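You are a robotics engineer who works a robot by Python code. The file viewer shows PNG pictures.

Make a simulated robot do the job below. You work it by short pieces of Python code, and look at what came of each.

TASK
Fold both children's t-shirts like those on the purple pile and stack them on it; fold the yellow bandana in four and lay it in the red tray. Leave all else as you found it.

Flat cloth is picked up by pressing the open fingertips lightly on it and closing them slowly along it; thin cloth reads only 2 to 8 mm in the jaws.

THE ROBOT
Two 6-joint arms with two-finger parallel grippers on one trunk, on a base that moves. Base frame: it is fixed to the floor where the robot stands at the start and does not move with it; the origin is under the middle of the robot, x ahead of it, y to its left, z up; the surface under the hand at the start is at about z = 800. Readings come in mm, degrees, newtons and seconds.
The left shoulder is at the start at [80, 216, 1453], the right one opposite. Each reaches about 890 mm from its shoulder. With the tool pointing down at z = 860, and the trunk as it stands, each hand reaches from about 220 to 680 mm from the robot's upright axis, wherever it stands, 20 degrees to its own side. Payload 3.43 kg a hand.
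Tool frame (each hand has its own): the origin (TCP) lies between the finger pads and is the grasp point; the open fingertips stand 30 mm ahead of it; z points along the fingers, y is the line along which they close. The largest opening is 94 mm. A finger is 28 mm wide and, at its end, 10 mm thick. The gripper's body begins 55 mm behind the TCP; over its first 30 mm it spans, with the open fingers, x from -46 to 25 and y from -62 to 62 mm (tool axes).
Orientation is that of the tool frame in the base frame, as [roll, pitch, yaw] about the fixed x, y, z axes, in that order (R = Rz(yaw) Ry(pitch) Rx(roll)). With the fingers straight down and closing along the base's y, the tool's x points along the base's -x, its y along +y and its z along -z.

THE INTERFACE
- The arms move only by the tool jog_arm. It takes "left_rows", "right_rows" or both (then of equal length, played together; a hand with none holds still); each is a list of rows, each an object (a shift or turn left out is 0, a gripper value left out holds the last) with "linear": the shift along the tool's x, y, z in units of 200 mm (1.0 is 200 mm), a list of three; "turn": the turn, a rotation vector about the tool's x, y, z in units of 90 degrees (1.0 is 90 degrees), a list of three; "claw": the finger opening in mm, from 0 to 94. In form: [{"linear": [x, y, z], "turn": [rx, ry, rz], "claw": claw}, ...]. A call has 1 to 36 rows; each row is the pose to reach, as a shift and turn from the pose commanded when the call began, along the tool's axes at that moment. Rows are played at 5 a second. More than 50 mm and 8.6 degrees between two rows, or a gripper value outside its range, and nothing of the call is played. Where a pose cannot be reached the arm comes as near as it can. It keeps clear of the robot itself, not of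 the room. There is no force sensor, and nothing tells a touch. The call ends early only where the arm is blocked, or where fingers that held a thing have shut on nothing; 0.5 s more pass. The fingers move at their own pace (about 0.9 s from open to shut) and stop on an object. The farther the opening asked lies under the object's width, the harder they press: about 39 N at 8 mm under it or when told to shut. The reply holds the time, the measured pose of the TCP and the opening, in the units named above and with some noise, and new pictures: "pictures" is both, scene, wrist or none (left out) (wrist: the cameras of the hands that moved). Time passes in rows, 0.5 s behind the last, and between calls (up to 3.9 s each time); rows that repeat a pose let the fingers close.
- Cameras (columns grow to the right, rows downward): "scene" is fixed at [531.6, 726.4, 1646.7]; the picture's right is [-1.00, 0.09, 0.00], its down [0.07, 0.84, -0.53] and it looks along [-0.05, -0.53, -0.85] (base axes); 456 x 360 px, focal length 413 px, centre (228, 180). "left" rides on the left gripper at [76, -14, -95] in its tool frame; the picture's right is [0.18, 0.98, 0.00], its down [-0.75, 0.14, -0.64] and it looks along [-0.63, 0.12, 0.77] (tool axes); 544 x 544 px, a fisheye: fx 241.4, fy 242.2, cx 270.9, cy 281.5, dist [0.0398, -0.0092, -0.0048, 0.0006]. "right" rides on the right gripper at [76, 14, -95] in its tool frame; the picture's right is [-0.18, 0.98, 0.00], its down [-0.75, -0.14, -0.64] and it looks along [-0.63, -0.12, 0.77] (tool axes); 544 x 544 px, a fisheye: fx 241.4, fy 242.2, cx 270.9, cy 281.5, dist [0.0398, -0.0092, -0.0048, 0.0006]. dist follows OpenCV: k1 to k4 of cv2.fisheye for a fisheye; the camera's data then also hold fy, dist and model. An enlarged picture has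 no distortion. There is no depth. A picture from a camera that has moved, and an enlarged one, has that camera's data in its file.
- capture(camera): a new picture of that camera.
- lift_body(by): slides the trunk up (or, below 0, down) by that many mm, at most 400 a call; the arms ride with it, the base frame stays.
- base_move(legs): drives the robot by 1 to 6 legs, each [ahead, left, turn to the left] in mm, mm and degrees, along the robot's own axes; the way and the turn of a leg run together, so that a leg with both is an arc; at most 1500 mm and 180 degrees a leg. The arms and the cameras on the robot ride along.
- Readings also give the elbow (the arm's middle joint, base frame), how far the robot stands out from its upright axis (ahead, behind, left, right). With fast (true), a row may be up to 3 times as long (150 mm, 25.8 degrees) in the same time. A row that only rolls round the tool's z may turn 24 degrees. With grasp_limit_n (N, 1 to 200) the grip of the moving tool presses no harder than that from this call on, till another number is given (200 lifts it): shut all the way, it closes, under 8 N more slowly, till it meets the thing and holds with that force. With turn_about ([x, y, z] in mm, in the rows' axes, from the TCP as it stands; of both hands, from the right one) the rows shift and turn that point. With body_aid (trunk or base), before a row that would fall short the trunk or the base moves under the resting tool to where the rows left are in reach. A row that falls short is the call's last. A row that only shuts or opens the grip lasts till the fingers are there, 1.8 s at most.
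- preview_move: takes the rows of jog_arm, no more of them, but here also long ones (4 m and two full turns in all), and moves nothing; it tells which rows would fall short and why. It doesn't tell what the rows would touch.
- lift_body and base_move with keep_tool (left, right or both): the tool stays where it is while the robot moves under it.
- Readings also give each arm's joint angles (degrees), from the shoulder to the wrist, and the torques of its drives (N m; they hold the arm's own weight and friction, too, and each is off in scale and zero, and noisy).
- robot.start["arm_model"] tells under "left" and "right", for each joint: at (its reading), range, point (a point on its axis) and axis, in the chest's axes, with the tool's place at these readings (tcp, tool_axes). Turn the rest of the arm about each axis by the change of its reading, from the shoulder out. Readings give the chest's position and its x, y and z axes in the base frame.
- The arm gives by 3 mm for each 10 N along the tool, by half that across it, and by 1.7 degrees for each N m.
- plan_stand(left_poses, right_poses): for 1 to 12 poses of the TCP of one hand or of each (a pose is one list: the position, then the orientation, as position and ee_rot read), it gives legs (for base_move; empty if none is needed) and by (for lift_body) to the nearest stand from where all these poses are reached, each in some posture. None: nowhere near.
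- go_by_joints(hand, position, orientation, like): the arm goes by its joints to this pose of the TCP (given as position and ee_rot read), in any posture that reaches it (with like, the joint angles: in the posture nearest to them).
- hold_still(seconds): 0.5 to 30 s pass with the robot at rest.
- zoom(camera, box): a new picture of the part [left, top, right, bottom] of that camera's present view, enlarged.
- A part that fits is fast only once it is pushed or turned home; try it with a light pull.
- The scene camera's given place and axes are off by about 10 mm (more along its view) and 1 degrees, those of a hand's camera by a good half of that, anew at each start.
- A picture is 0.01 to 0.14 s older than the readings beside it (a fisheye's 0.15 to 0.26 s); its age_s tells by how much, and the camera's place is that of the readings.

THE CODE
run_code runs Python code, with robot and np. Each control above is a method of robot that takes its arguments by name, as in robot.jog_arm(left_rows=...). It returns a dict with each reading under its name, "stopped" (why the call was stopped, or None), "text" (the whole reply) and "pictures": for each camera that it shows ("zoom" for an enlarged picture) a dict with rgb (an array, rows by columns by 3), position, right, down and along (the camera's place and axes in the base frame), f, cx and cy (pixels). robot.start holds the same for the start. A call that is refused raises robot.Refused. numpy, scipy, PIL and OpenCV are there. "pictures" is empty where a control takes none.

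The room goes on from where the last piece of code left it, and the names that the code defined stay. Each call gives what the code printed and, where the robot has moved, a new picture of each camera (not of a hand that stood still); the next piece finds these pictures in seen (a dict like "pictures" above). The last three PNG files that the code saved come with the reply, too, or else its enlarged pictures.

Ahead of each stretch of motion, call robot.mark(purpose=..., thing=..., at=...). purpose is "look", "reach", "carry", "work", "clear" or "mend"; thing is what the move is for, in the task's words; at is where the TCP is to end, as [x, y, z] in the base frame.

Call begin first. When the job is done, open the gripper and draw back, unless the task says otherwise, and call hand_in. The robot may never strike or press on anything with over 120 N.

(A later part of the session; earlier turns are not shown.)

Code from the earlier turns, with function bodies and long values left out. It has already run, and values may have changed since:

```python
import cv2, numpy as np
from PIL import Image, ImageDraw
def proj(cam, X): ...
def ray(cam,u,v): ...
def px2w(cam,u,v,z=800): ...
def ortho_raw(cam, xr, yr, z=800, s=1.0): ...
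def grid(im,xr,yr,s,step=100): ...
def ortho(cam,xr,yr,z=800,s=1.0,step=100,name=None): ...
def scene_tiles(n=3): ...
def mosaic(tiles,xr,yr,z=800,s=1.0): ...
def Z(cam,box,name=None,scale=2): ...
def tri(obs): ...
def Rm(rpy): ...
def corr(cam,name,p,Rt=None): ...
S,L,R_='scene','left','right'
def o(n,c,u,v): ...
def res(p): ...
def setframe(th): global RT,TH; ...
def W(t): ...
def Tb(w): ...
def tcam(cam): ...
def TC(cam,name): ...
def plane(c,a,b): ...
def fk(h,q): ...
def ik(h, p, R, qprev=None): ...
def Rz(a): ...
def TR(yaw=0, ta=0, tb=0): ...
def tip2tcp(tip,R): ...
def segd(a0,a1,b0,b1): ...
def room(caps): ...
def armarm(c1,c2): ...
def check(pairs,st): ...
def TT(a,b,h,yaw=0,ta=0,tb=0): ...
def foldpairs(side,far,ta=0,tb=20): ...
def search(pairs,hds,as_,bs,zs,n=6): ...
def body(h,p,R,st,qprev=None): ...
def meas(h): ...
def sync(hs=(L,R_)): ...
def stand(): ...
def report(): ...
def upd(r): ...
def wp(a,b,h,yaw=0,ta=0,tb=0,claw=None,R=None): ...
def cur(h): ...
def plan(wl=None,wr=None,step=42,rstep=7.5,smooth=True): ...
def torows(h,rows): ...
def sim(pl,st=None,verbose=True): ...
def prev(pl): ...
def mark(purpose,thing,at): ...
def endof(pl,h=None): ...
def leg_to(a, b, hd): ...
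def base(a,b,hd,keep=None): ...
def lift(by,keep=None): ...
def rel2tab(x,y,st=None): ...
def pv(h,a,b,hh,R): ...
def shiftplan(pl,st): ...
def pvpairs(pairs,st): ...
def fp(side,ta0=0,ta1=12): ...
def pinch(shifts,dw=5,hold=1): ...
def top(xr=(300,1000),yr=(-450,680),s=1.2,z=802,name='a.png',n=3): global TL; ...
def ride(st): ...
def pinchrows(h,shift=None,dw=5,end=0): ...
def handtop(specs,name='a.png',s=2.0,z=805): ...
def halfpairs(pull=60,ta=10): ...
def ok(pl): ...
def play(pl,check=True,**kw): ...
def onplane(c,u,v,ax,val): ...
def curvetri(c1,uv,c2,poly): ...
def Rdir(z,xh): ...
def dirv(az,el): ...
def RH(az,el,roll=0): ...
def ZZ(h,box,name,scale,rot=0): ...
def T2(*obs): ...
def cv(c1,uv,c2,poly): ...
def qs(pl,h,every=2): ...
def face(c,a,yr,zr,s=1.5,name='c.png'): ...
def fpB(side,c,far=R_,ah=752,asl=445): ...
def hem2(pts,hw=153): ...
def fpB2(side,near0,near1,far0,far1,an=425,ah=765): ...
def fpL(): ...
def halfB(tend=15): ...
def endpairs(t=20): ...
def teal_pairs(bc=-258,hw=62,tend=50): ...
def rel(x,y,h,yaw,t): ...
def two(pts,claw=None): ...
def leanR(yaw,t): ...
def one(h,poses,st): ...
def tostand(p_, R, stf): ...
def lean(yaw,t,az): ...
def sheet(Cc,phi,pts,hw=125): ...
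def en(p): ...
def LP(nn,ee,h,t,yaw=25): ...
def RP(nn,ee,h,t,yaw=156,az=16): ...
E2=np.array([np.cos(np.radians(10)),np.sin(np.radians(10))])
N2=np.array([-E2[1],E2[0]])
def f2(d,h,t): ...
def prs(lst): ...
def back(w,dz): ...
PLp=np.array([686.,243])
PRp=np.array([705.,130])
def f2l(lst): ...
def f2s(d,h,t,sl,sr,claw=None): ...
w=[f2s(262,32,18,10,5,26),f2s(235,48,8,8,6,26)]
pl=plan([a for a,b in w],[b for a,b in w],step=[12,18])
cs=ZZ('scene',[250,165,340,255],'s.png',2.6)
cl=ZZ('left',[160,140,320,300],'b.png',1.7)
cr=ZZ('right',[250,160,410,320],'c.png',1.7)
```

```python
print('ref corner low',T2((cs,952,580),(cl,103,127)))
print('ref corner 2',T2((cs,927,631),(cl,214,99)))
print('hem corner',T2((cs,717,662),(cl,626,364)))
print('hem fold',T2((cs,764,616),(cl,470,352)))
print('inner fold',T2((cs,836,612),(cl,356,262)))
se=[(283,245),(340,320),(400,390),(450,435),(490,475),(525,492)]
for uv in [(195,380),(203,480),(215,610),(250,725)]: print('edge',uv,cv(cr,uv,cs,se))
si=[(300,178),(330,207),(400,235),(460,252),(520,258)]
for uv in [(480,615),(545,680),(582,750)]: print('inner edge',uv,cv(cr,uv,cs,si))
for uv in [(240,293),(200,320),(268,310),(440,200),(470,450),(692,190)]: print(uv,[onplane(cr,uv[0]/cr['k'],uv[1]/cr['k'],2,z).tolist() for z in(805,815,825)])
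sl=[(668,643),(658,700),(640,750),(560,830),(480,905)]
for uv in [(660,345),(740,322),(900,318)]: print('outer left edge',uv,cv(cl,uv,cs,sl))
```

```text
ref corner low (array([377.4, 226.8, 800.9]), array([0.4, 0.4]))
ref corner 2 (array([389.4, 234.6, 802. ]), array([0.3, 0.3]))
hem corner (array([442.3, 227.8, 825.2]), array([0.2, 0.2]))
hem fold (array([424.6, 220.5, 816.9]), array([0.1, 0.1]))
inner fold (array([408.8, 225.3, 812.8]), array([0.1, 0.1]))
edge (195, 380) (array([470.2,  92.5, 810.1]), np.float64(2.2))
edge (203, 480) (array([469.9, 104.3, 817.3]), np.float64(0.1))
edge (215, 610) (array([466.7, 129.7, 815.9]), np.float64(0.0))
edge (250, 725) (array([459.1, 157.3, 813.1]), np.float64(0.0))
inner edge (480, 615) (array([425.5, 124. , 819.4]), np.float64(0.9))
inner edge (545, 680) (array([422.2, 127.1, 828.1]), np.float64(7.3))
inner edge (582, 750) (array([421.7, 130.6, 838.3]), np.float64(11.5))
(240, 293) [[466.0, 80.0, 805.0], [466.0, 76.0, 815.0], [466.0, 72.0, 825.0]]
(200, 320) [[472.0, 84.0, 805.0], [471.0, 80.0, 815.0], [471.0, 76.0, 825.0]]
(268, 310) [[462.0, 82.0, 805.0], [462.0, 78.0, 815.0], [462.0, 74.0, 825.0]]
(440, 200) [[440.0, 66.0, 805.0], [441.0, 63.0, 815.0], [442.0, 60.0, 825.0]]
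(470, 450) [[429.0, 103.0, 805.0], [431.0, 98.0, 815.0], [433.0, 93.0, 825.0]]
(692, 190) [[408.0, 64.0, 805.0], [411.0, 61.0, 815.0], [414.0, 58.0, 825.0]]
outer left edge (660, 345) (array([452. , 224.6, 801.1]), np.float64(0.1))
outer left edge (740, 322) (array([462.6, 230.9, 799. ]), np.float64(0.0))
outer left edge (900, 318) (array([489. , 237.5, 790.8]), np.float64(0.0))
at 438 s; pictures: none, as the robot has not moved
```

```python
def fx(d,z,t,sl,sr,w):
    # outer finger's inner tip edge at distance d, height z
    y=np.r_[E2*np.cos(np.radians(t)),np.sin(np.radians(t))]
    out=[]
    for P_,s,yaw in((PLp,sl,-80),(PRp,sr,100)):
        X=np.r_[P_-d*E2+s*N2,z]; out.append((X-y*w/2,lean(yaw,t,10),w))
    return tuple(out)
def P2(ws): return [tuple((tip2tcp(x[0],x[1]),x[1]) for x in w) for w in ws]
st=stand()
for t in(-8,-12):
  ws=[fx(224,835,t,8,4,60),fx(226,808,t,8,4,60),fx(318,808,t,8,4,60),fx(300,850,t,8,4,60),fx(125,800,-7,-3,-3,46)]
  for da in(0,-50,-100):
    for z in(1420,1460,1500):
        print(t,da,z,[check(P2([w]),(st[0]+da,st[1],st[2],z))[0] for w in ws],check(P2(ws),(st[0]+da,st[1],st[2],z)))
```

```text
-8 0 1420 [np.float64(8.6), np.float64(13.5), np.float64(13.6), np.float64(5.8), np.float64(18.2)] (np.float64(5.8), 100, 'table/3', 25)
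-8 0 1460 [np.float64(15.8), np.float64(20.7), np.float64(17.7), np.float64(12.9), np.float64(25.9)] (np.float64(12.9), 100, 'table/3', 25)
-8 0 1500 [np.float64(23.0), np.float64(24.7), np.float64(17.7), np.float64(19.4), np.float64(20.3)] (np.float64(17.7), 100, 'table/3', 25)
-8 -50 1420 [np.float64(9.1), np.float64(13.9), np.float64(13.0), np.float64(5.6), np.float64(21.7)] (np.float64(5.6), 100, 'table/3', 25)
-8 -50 1460 [np.float64(16.3), np.float64(21.3), np.float64(20.3), np.float64(12.8), np.float64(13.6)] (np.float64(12.8), 100, 'table/3', 25)
-8 -50 1500 [np.float64(23.7), np.float64(28.3), np.float64(23.2), np.float64(20.0), np.float64(-12.6)] (np.float64(-12.6), 100, 'table/3', 25)
-8 -100 1420 [np.float64(10.9), np.float64(15.7), np.float64(13.5), np.float64(6.3), np.float64(0.9)] (np.float64(0.9), 100, 'table/3', 25)
-8 -100 1460 [np.float64(18.2), np.float64(23.2), np.float64(20.8), np.float64(13.4), np.float64(-22.5)] (np.float64(-22.5), 100, 'table/3', 25)
-8 -100 1500 [np.float64(25.9), np.float64(31.3), np.float64(27.5), np.float64(20.7), np.float64(-47.3)] (np.float64(-47.3), 100, 'table/3', 25)
-12 0 1420 [np.float64(5.3), np.float64(10.1), np.float64(9.9), np.float64(2.2), np.float64(18.2)] (np.float64(2.2), 100, 'table/3', 25)
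-12 0 1460 [np.float64(12.4), np.float64(17.3), np.float64(17.1), np.float64(9.4), np.float64(25.9)] (np.float64(9.4), 100, 'table/3', 25)
-12 0 1500 [np.float64(19.7), np.float64(24.8), np.float64(19.3), np.float64(16.5), np.float64(20.3)] (np.float64(16.5), 100, 'table/3', 25)
-12 -50 1420 [np.float64(6.1), np.float64(10.9), np.float64(9.6), np.float64(2.3), np.float64(21.7)] (np.float64(2.3), 100, 'table/3', 25)
-12 -50 1460 [np.float64(13.3), np.float64(18.3), np.float64(16.8), np.float64(9.4), np.float64(13.6)] (np.float64(9.4), 100, 'table/3', 25)
-12 -50 1500 [np.float64(20.8), np.float64(26.1), np.float64(24.3), np.float64(16.7), np.float64(-12.6)] (np.float64(-12.6), 100, 'table/3', 25)
-12 -100 1420 [np.float64(8.2), np.float64(13.0), np.float64(10.3), np.float64(3.2), np.float64(0.9)] (np.float64(0.9), 100, 'table/3', 25)
-12 -100 1460 [np.float64(15.5), np.float64(20.7), np.float64(17.7), np.float64(10.3), np.float64(-22.5)] (np.float64(-22.5), 100, 'table/3', 25)
-12 -100 1500 [np.float64(23.4), np.float64(20.2), np.float64(25.3), np.float64(17.6), np.float64(-47.3)] (np.float64(-47.3), 100, 'table/3', 25)
at 438 s; pictures: none, as the robot has not moved
```

```python
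mark('work','yellow bandana',fx(318,808,-12,8,4,60)[0][0])
lift(1480-stand()[3],keep='both'); report()
ws=[fx(220,836,-10,9,4,56),fx(224,808.3,-12,9,4,60),fx(270,807.8,-12,9,4,60),fx(316,807.5,-12,9,4,60),fx(316,826,-12,8,4,60),fx(270,852,-10,5,2,56)]
pl=plan([a for a,b in ws],[b for a,b in ws],step=[20,12,12,12,14,26]); sim(pl)
play(pl); report()
top((300,700),(-50,350),2.2,802,'a.png')
cl=ZZ('left',[130,130,410,350],'b.png',1.5); cr=ZZ('right',[160,140,440,360],'c.png',1.5)
```

```text
t 440.3 stand [8.6500e+01 1.0980e+02 1.0000e+00 1.4782e+03] stopped None
  left tip [454.1 209.2 846.2] err [0. 0. 0.] ang 0.0 open 25.8 q [-26.0, -11.0, 0.0, 101.0, -5.0, -84.0, -54.0] tq [-1.35, 6.66, -0.97, 5.55, -0.05, 0.15, -0.12]
  right tip [473.2  94.4 845.9] err [0. 0. 0.] ang 0.0 open 26.2 q [-35.0, -4.0, 0.0, 94.0, -4.0, -83.0, -64.0] tq [-0.8, 7.35, 0.05, 9.12, 0.11, 0.0, 0.09]
19 rows {'reach': (14.0, 'right', 18, 'j6'), 'room': (108, 'left', 11, 'table/3'), 'arms': (28, 18), 'dq': (4.9, 'right', 2)}
t 444.6 stand [8.5700e+01 1.0990e+02 1.0000e+00 1.4782e+03] stopped None
  left tip [391.1 196.6 858. ] err [-0.8  0.3  1.1] ang 0.3 open 55.6 q [-26.0, -9.0, 0.0, 101.0, 6.0, -101.0, -55.0] tq [-2.03, 7.88, -0.84, 5.22, 0.07, -0.25, -0.14]
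  right tip [410.9  80.5 857.9] err [-0.5  0.2  1. ] ang 0.3 open 56.3 q [-33.0, -2.0, 0.0, 94.0, 4.0, -101.0, -65.0] tq [-1.3, 7.41, -0.25, 8.82, 0.14, -0.2, 0.22]
at 445 s; pictures: scene, right, left, a.png, b.png, c.png
```

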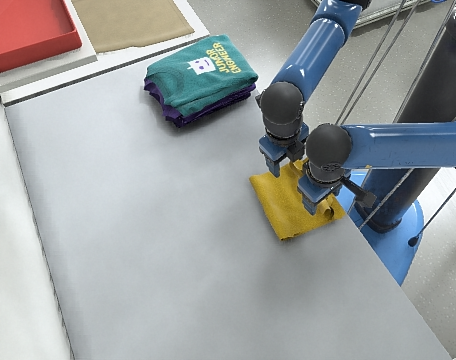

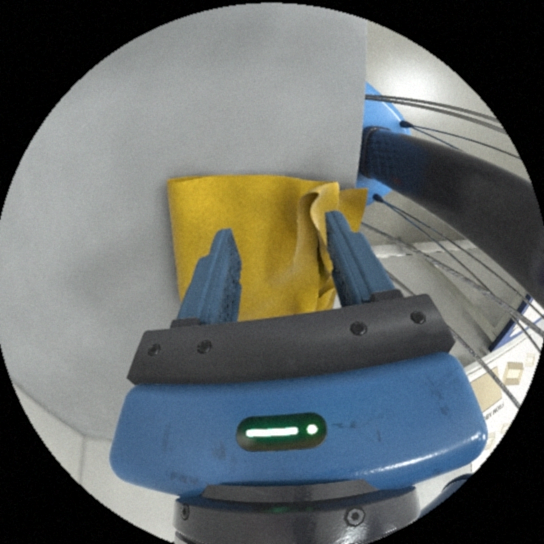

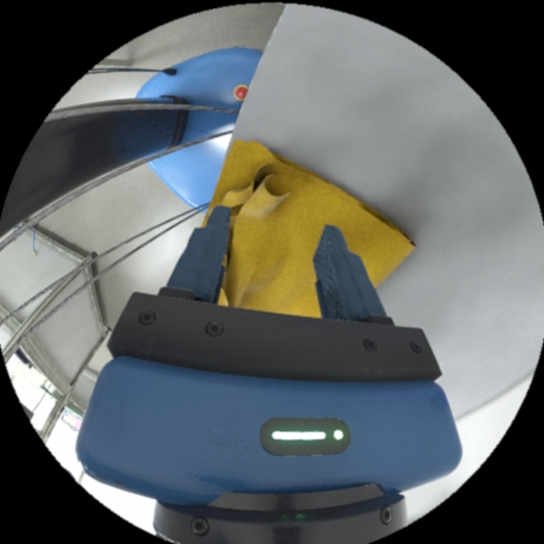

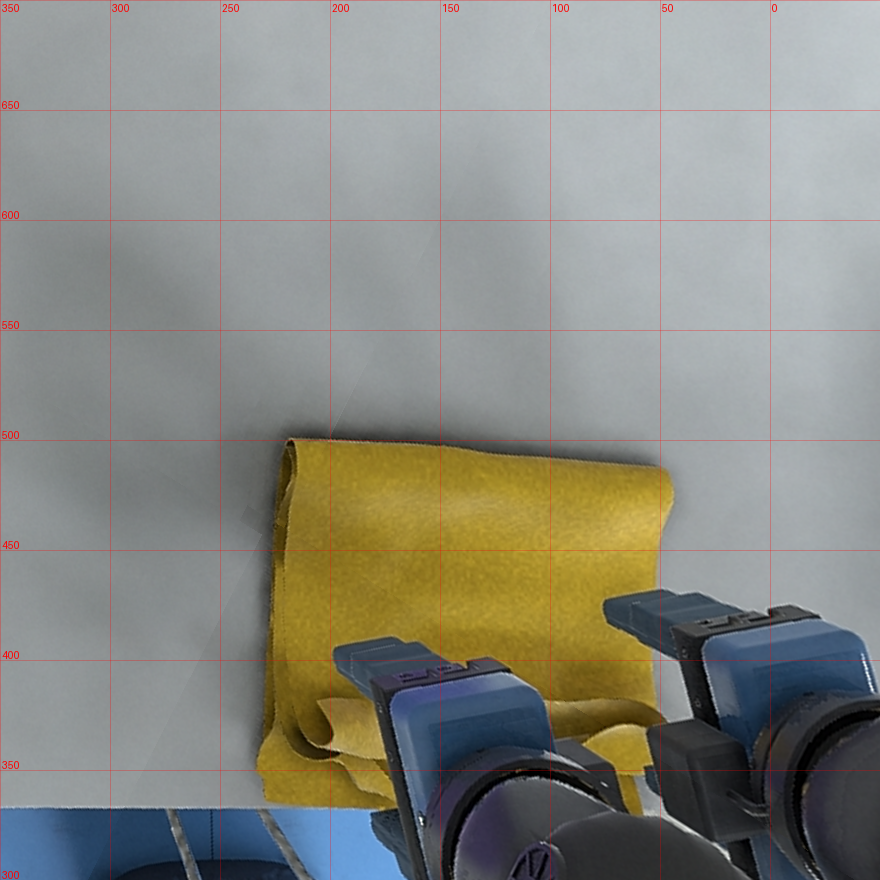

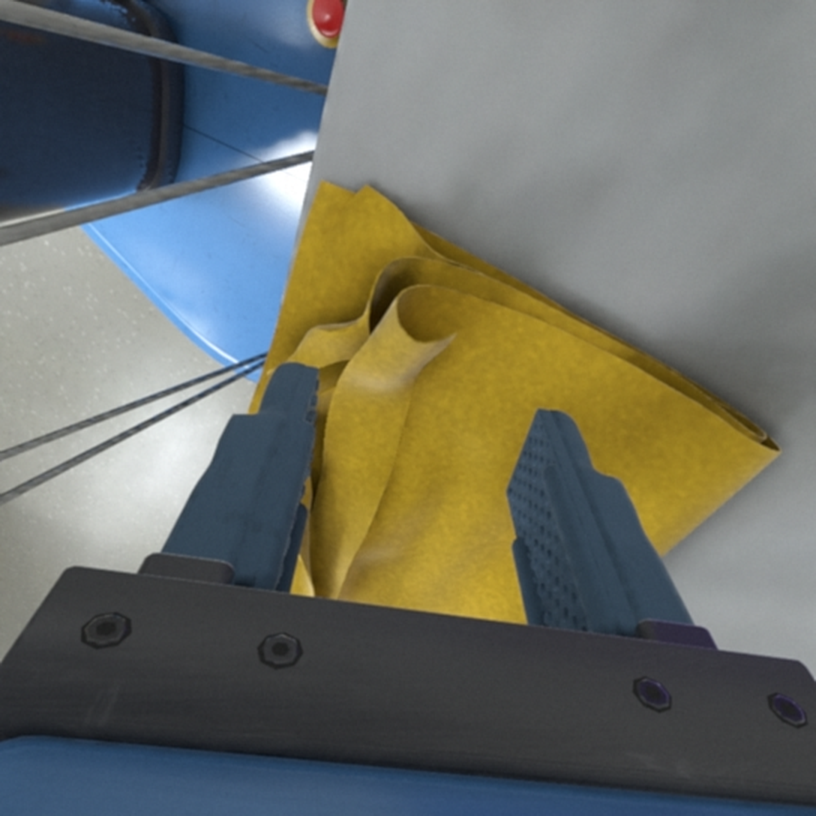

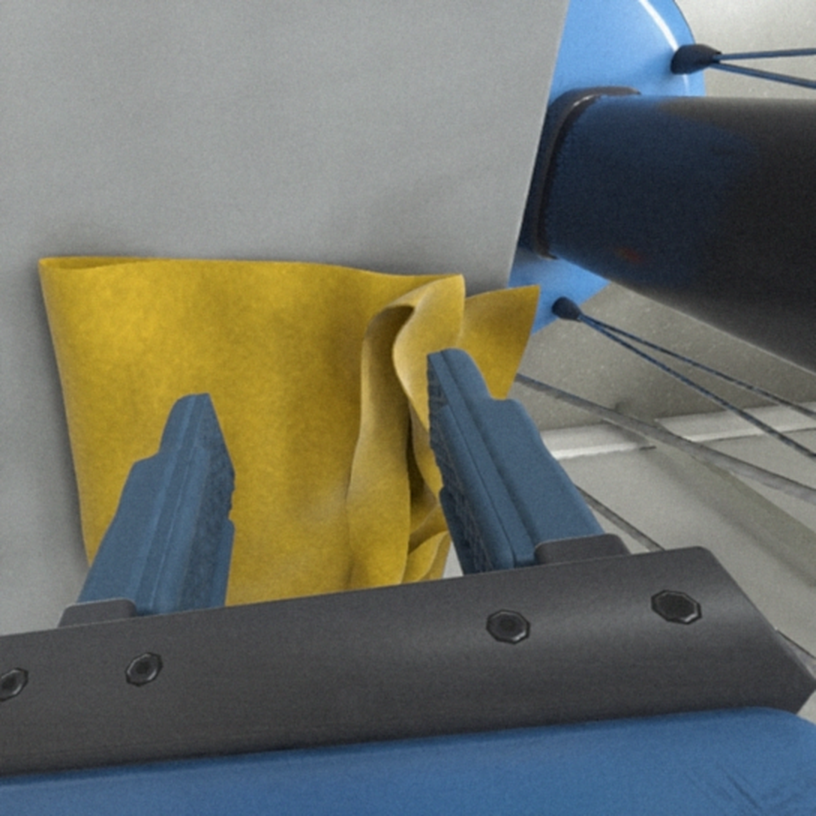

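```python
AZ3=-3; E3=np.array([np.cos(np.radians(AZ3)),np.sin(np.radians(AZ3))]); N3=np.array([-E3[1],E3[0]])
PL3=np.array([431.,193.]); PR3=PL3-114*N3
def pinw(z,w,wcmd=None,dh=4.5,t=None,d=0):
    t=-np.degrees(np.arcsin(dh/(w+10))) if t is None else t
    y=np.r_[E3*np.cos(np.radians(t)),np.sin(np.radians(t))]
    return tuple((np.r_[P_+d*E3,z]-y*(w/2+5),lean(yaw+AZ3,t,AZ3),w if wcmd is None else wcmd) for P_,yaw in((PL3,-90),(PR3,90)))
ws=[pinw(832,13),pinw(812,13),pinw(800.7,13)]
pl=plan([a for a,b in ws],[b for a,b in ws],step=[12,12,6]); sim(pl)
wl_=list(np.linspace(13,94,13)); rows=[pinw(800.7,a,b) for a,b in zip(wl_,wl_[1:]+[94])]
pl2={h:[(tip2tcp(r[i][0],r[i][1]),r[i][1],float(r[i][2])) for r in rows] for i,h in enumerate((L,R_))}
sim({h:pl[h]+pl2[h] for h in pl})
mark('mend','yellow bandana',endof(pl2,L))
play(pl); report()
cl=ZZ('left',[130,130,410,350],'b.png',1.5); cr=ZZ('right',[160,140,440,360],'c.png',1.5)
```

```text
8 rows {'reach': (14.6, 'right', 0, 'j6'), 'room': (98, 'right', 7, 'table/3'), 'arms': (24, 7), 'dq': (3.6, 'left', 1)}
21 rows {'reach': (14.6, 'right', 0, 'j6'), 'room': (98, 'right', 8, 'table/3'), 'arms': (24, 20), 'dq': (3.6, 'left', 1)}
t 446.5 stand [8.5300e+01 1.0970e+02 1.0000e+00 1.4785e+03] stopped None
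  left tip [419.1 193.7 805.6] err [-0.6 -0.   2.6] ang 0.2 open 12.6 q [-25.0, -2.0, 0.0, 85.0, 4.0, -93.0, -69.0] tq [-1.73, 8.32, -1.15, 3.72, 0.07, 0.44, -0.14]
  right tip [413.3  80.2 805.7] err [-0.6  0.4  2.7] ang 0.3 open 13.2 q [-31.0, -1.0, 0.0, 83.0, 6.0, -91.0, -55.0] tq [-0.72, 7.36, 0.53, 7.15, 0.16, -0.09, 0.18]
at 447 s; pictures: scene, right, left, b.png, c.png
```

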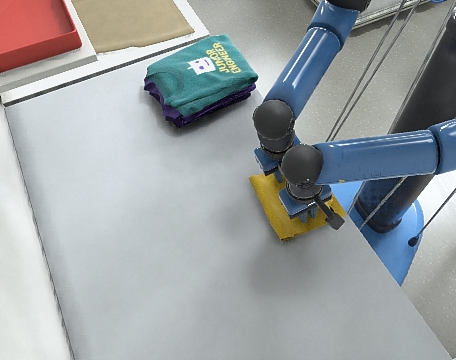

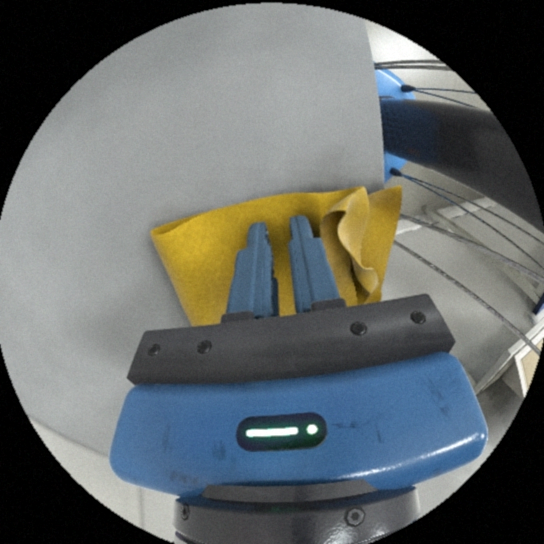

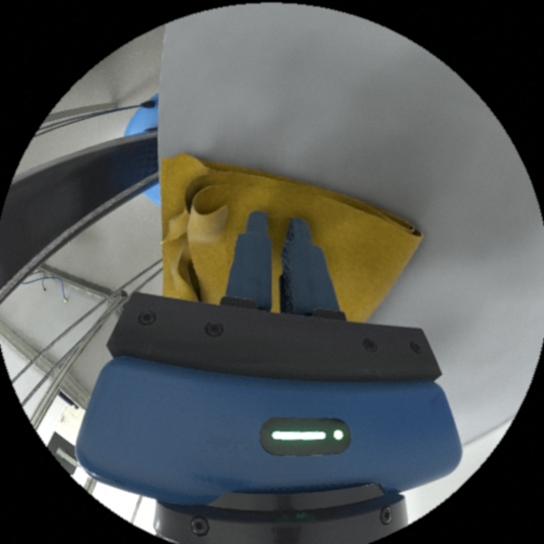

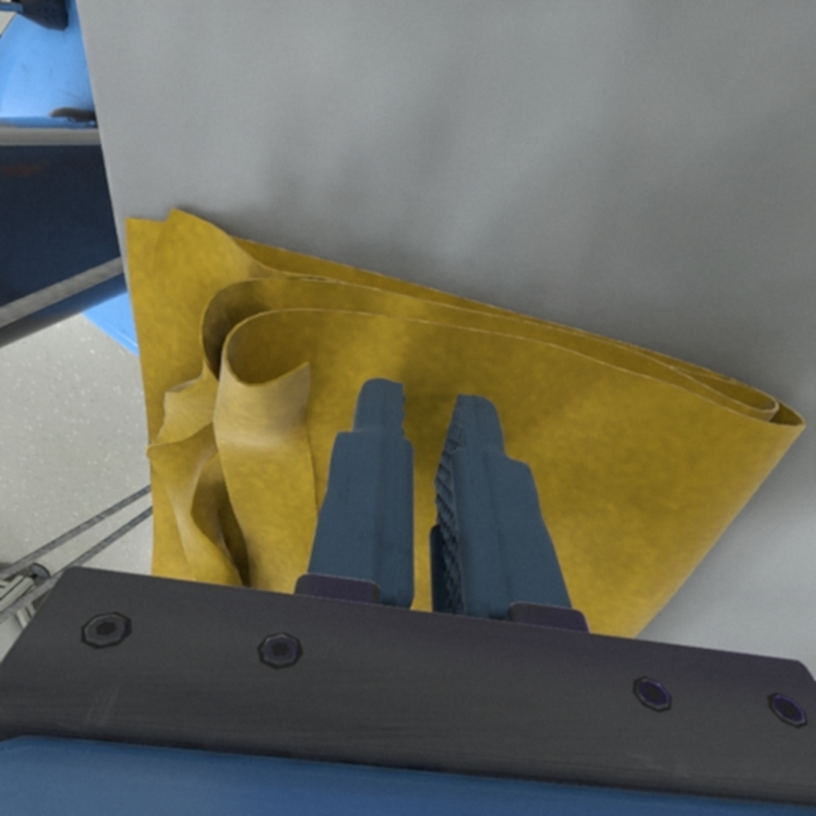

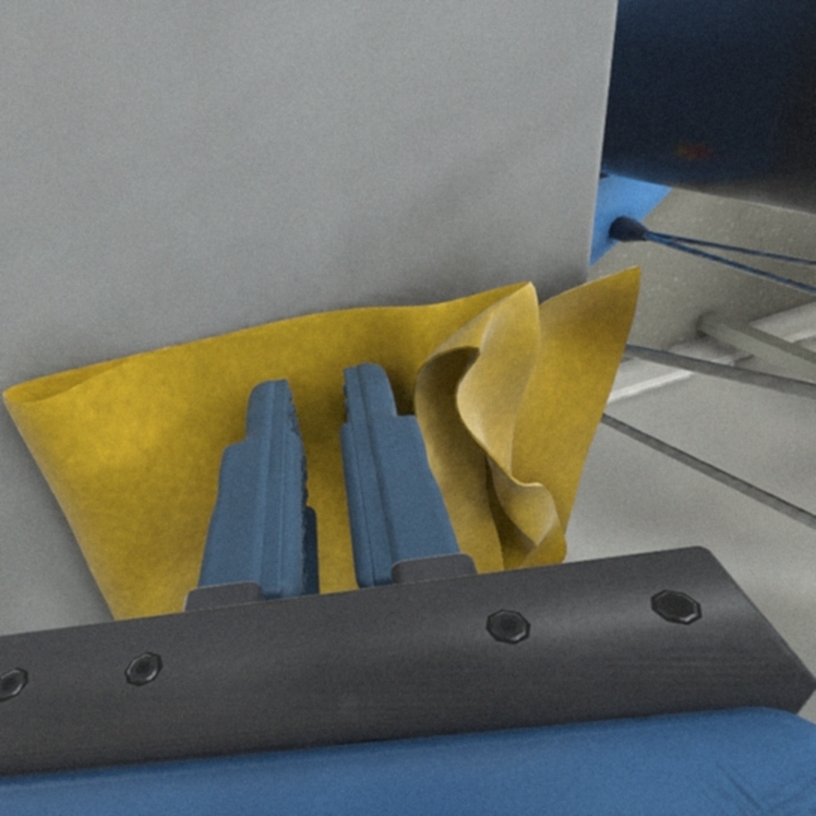

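```python
play(pl2); report()
cl=ZZ('left',[110,130,390,350],'b.png',1.5); cr=ZZ('right',[180,140,460,360],'c.png',1.5)
```

```text
t 450.1 stand [8.5900e+01 1.0970e+02 1.0000e+00 1.4782e+03] stopped None
  left tip [378.9 195.8 804.8] err [-0.3  0.   1.9] ang 0.2 open 94.1 q [-31.0, -14.0, 0.0, 96.0, 1.0, -85.0, -63.0] tq [-1.92, 3.51, -1.4, 4.17, 0.21, -0.27, -0.17]
  right tip [373.9  82.4 804.7] err [0.6 0.4 1.8] ang 0.3 open 93.9 q [-40.0, -10.0, 0.0, 93.0, 2.0, -84.0, -46.0] tq [-0.72, 3.87, 0.04, 6.81, 0.41, -0.33, 0.19]
at 450 s; pictures: scene, right, left, b.png, c.png
```

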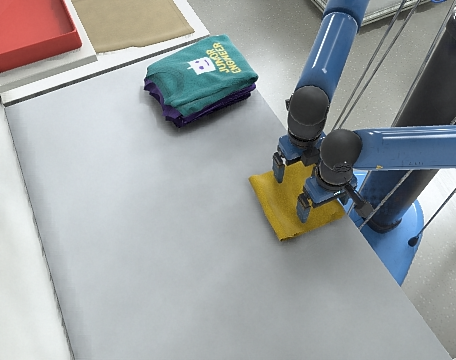

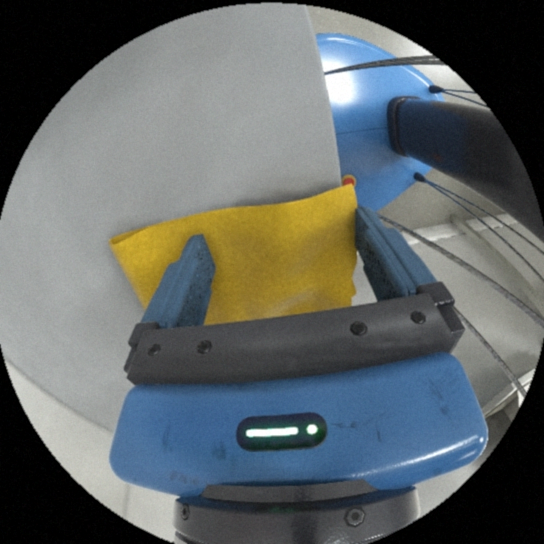

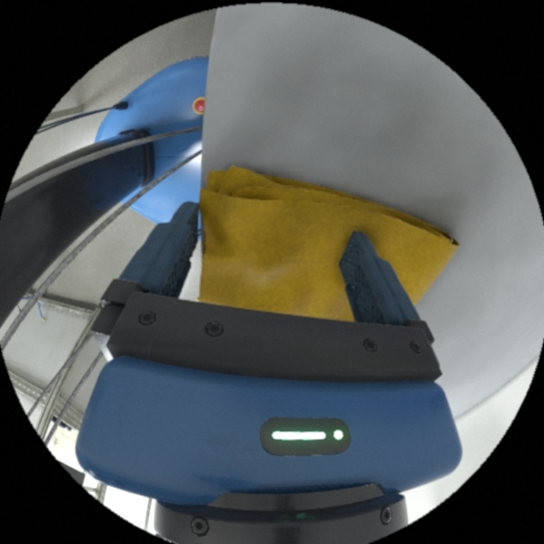

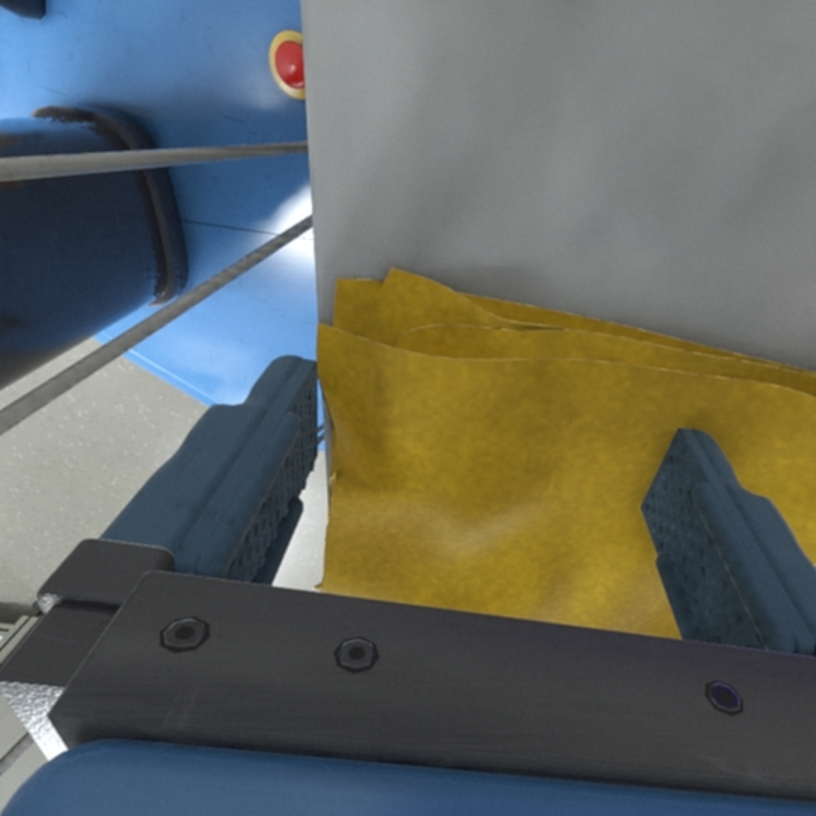

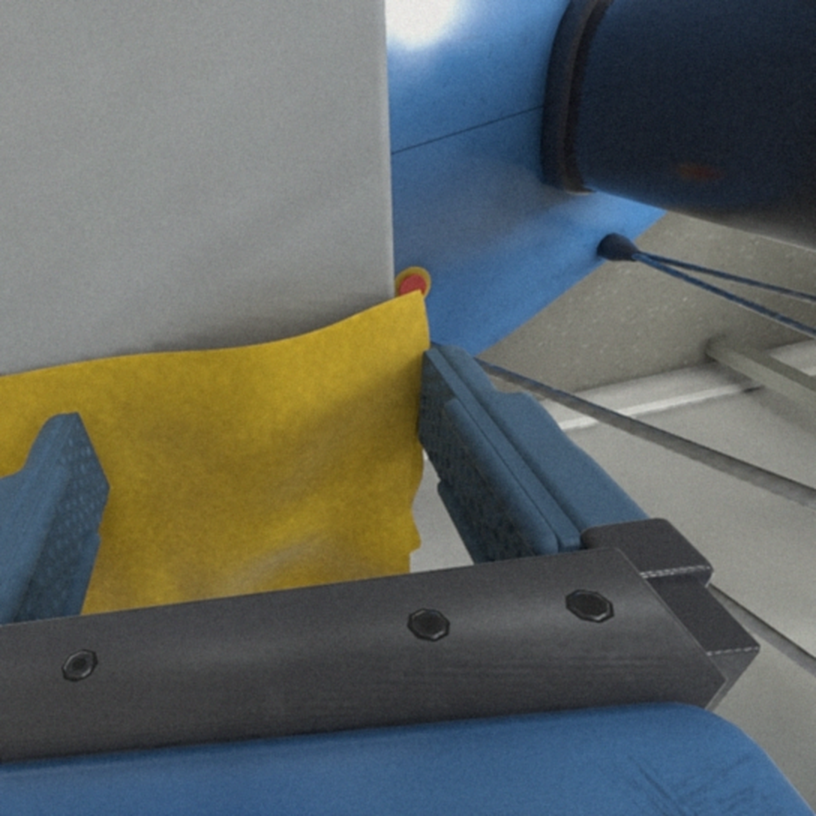

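```python
def g2(a,bc,z,t,claw=None,sp=114,az=0):
    n=np.array([-np.sin(np.radians(az)),np.cos(np.radians(az)),0])
    return tuple((np.array([a,bc,z],float)+s*sp/2*n,lean(yaw+az,t,az),claw) for s,yaw in((1,-90),(-1,90)))
for t in(55,65,75):
    ws=[g2(270,139,804,t),g2(326,139,804,t),g2(380,139,900,t-15),g2(400,139,1000,45)]
    print('lean',t)
    for a in(-100,-180,-260):
        print('  ',a,[(z,)+tuple(float(x) if not isinstance(x,str) else x for x in check(P2(ws),(a,139,0,z))) for z in(1380,1430,1478)])
ws=[g2(700,-258,1360,55),g2(915,-258,1345,55),g2(915,-258,1300,55),g2(860,-258,1215,48),g2(795,-258,1170,40),g2(760,-258,1230,40)]
for a in(-40,0,30,60):
    print('tray',a,[(z,)+tuple(float(x) if not isinstance(x,str) else x for x in check(P2(ws),(a,-258,0,z))) for z in(1400,1450,1500)])
```

```text
lean 55
   -100 [(1380, -2.3, 109.0, 'table/3', 24.0), (1430, -2.3, 109.0, 'table/3', 24.0), (1478, -2.3, 109.0, 'table/3', 24.0)]
   -180 [(1380, 14.3, 109.0, 'table/3', 24.0), (1430, 14.3, 109.0, 'table/3', 24.0), (1478, 14.3, 109.0, 'table/3', 24.0)]
   -260 [(1380, 24.4, 109.0, 'table/3', 24.0), (1430, 24.4, 109.0, 'table/3', 24.0), (1478, 24.4, 109.0, 'table/3', 24.0)]
lean 65
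   -100 [(1380, -8.0, 111.0, 'table/3', 24.0), (1430, -8.0, 111.0, 'table/3', 24.0), (1478, -8.0, 111.0, 'table/3', 24.0)]
   -180 [(1380, 10.8, 111.0, 'table/3', 24.0), (1430, 10.8, 111.0, 'table/3', 24.0), (1478, 10.8, 111.0, 'table/3', 24.0)]
   -260 [(1380, 22.2, 111.0, 'table/3', 24.0), (1430, 22.2, 111.0, 'table/3', 24.0), (1478, 15.4, 111.0, 'table/3', 24.0)]
lean 75
   -100 [(1380, -12.2, 112.0, 'table/3', 24.0), (1430, -12.2, 112.0, 'table/3', 24.0), (1478, -12.2, 112.0, 'table/3', 24.0)]
   -180 [(1380, 8.1, 112.0, 'table/3', 24.0), (1430, 8.1, 112.0, 'table/3', 24.0), (1478, 8.1, 112.0, 'table/3', 24.0)]
   -260 [(1380, 20.6, 112.0, 'table/3', 24.0), (1430, 20.6, 112.0, 'table/3', 24.0), (1478, -12.4, 112.0, 'table/3', 24.0)]
tray -40 [(1400, -25.7, -20.0, 'shelf/6', 24.0), (1450, -21.8, -20.0, 'shelf/6', 24.0), (1500, -24.2, -20.0, 'shelf/6', 24.0)]
tray 0 [(1400, 9.4, -20.0, 'shelf/6', 24.0), (1450, 14.3, -20.0, 'shelf/6', 24.0), (1500, 14.5, -20.0, 'shelf/6', 24.0)]
tray 30 [(1400, 5.2, -20.0, 'shelf/6', 24.0), (1450, 10.4, -20.0, 'shelf/6', 24.0), (1500, 16.4, -20.0, 'shelf/6', 24.0)]
tray 60 [(1400, 1.1, -20.0, 'shelf/6', 24.0), (1450, 6.6, -20.0, 'shelf/6', 24.0), (1500, 13.0, -20.0, 'shelf/6', 24.0)]
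at 450 s; pictures: none, as the robot has not moved
```

```python
handtop([('left',(280,520),(100,280)),('right',(280,520),(0,180))],'a.png',s=4.0,z=806)
top((280,560),(0,280),3.2,805,'b.png')
```

```text
at 450 s; pictures: a.png, b.png
```

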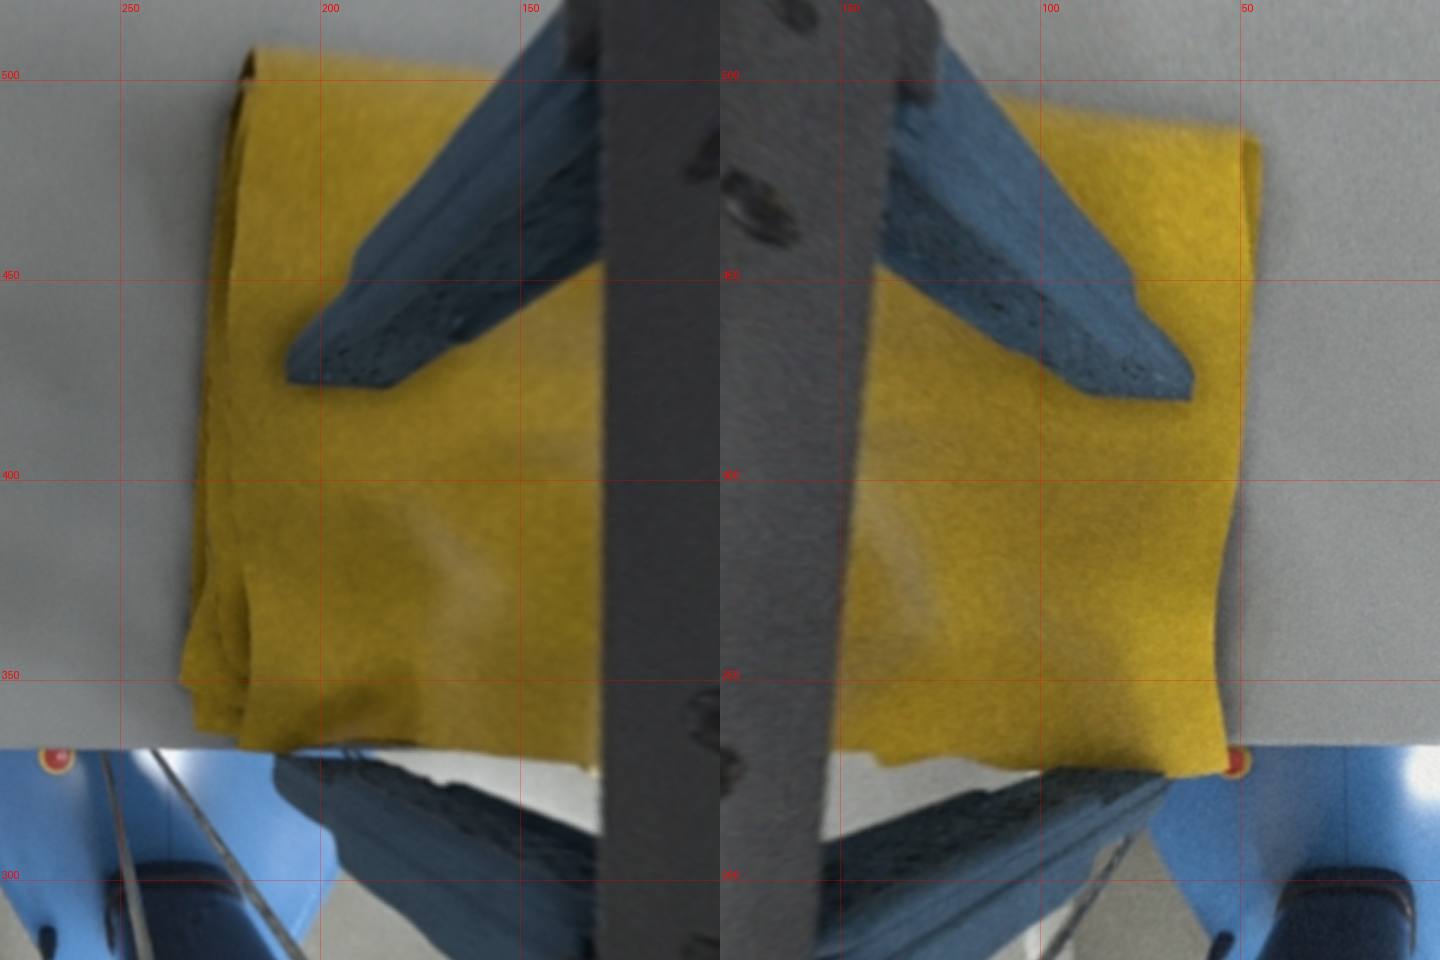

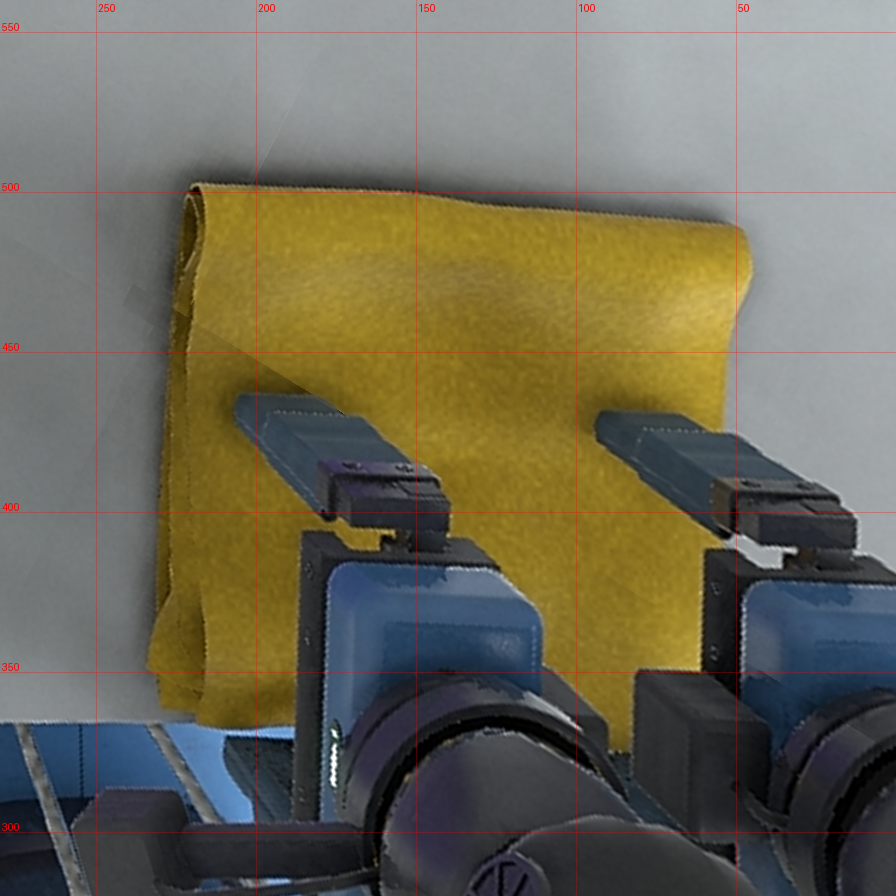

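```python
c0=np.array([428.,136.,0]); Rr=Rz(3.4)
W_={}
for h in(L,R_):
    tip,R,w=cur(h); t1=c0+Rr@(tip-c0)+np.array([-34.5,0,0]); R1=Rr@R
    W_[h]=[(t1,R1,94),(t1+np.array([0,0,16.]),R1,94),(t1+np.array([5,0,62.]),lean(-90 if h==L else 90,6,0),72)]
pl=plan(W_[L],W_[R_],step=[7,8,24]); sim(pl)
mark('work','yellow bandana',W_[L][0][0])
play(pl); report()
handtop([('left',(260,500),(100,280)),('right',(260,500),(0,180))],'a.png',s=4.0,z=804)
```

```text
10 rows {'reach': (6.9, 'right', 9, 'j1'), 'room': (101, 'right', 5, 'table/3'), 'arms': (24, 9), 'dq': (6.3, 'left', 9)}
t 452.8 stand [8.7100e+01 1.0980e+02 1.0000e+00 1.4782e+03] stopped None
  left tip [346.  192.9 866.6] err [0.1 0.1 1.7] ang 0.5 open 72.0 q [-41.0, -23.0, 0.0, 115.0, -4.0, -87.0, -50.0] tq [-1.78, 2.64, -1.02, 5.18, 0.03, 0.21, -0.16]
  right tip [346.9  79.3 865.9] err [-0.2  0.4  0.9] ang 0.4 open 71.8 q [-49.0, -19.0, 0.0, 111.0, -4.0, -88.0, -40.0] tq [-0.32, 3.52, 0.43, 8.48, 0.16, 0.04, 0.12]
at 453 s; pictures: scene, right, left, a.png
```

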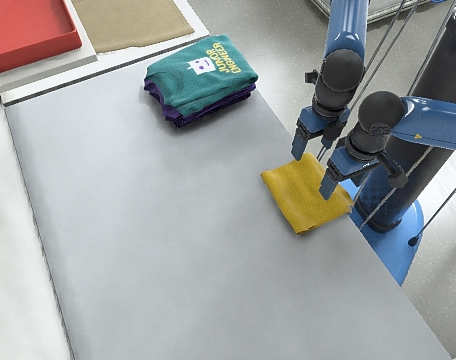

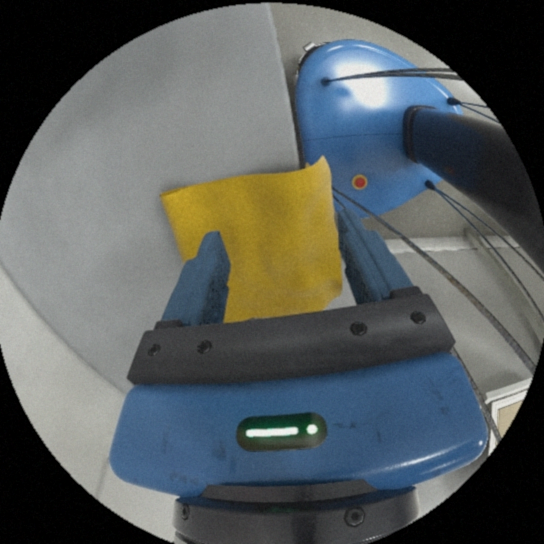

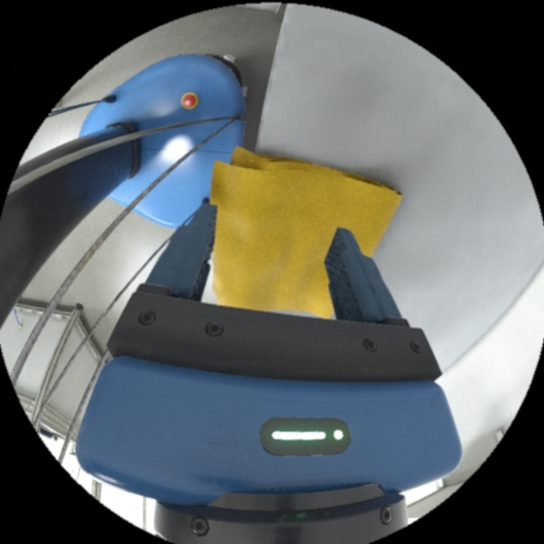

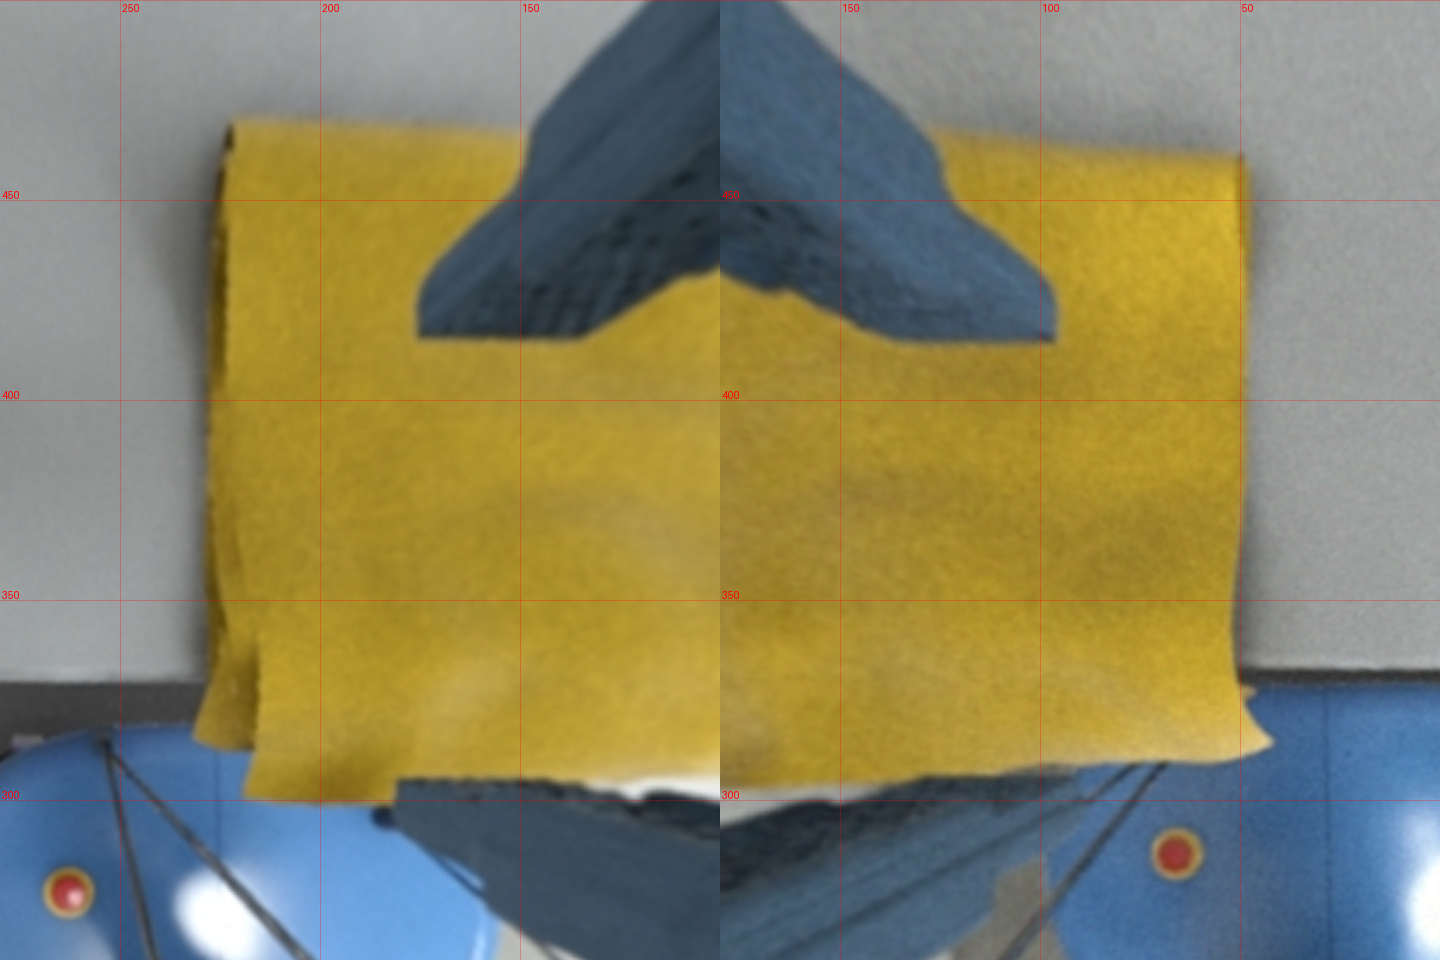

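```python
for t in(70,75,80):
    ws=[g2(270,137,804,t-5),g2(327,137,790,t),g2(327,137,804,t),g2(380,137,900,t-15)]
    print('lean',t,[(a,[float(check(P2([w]),(a,137,0,1478))[0]) for w in ws]) for a in(-190,-210,-230)])
cs=ZZ('scene',[280,140,370,230],'s.png',2.4)
cl=ZZ('left',[180,130,300,250],'b.png',1.5); cr=ZZ('right',[270,130,390,250],'c.png',1.5)
```

```text
lean 70 [(-190, [12.5, 15.6, 19.8, 28.0]), (-210, [15.7, 8.8, 21.4, 29.5]), (-230, [18.6, 1.5, 14.0, 30.8])]
lean 75 [(-190, [11.2, -0.4, 12.4, 27.1]), (-210, [14.5, -6.9, 5.9, 28.7]), (-230, [17.5, -13.9, -1.2, 30.1])]
lean 80 [(-190, [10.0, -17.6, -4.6, 26.2]), (-210, [13.5, -23.8, -10.9, 27.9]), (-230, [16.6, -30.5, -17.7, 29.4])]
at 453 s; pictures: s.png, b.png, c.png
```

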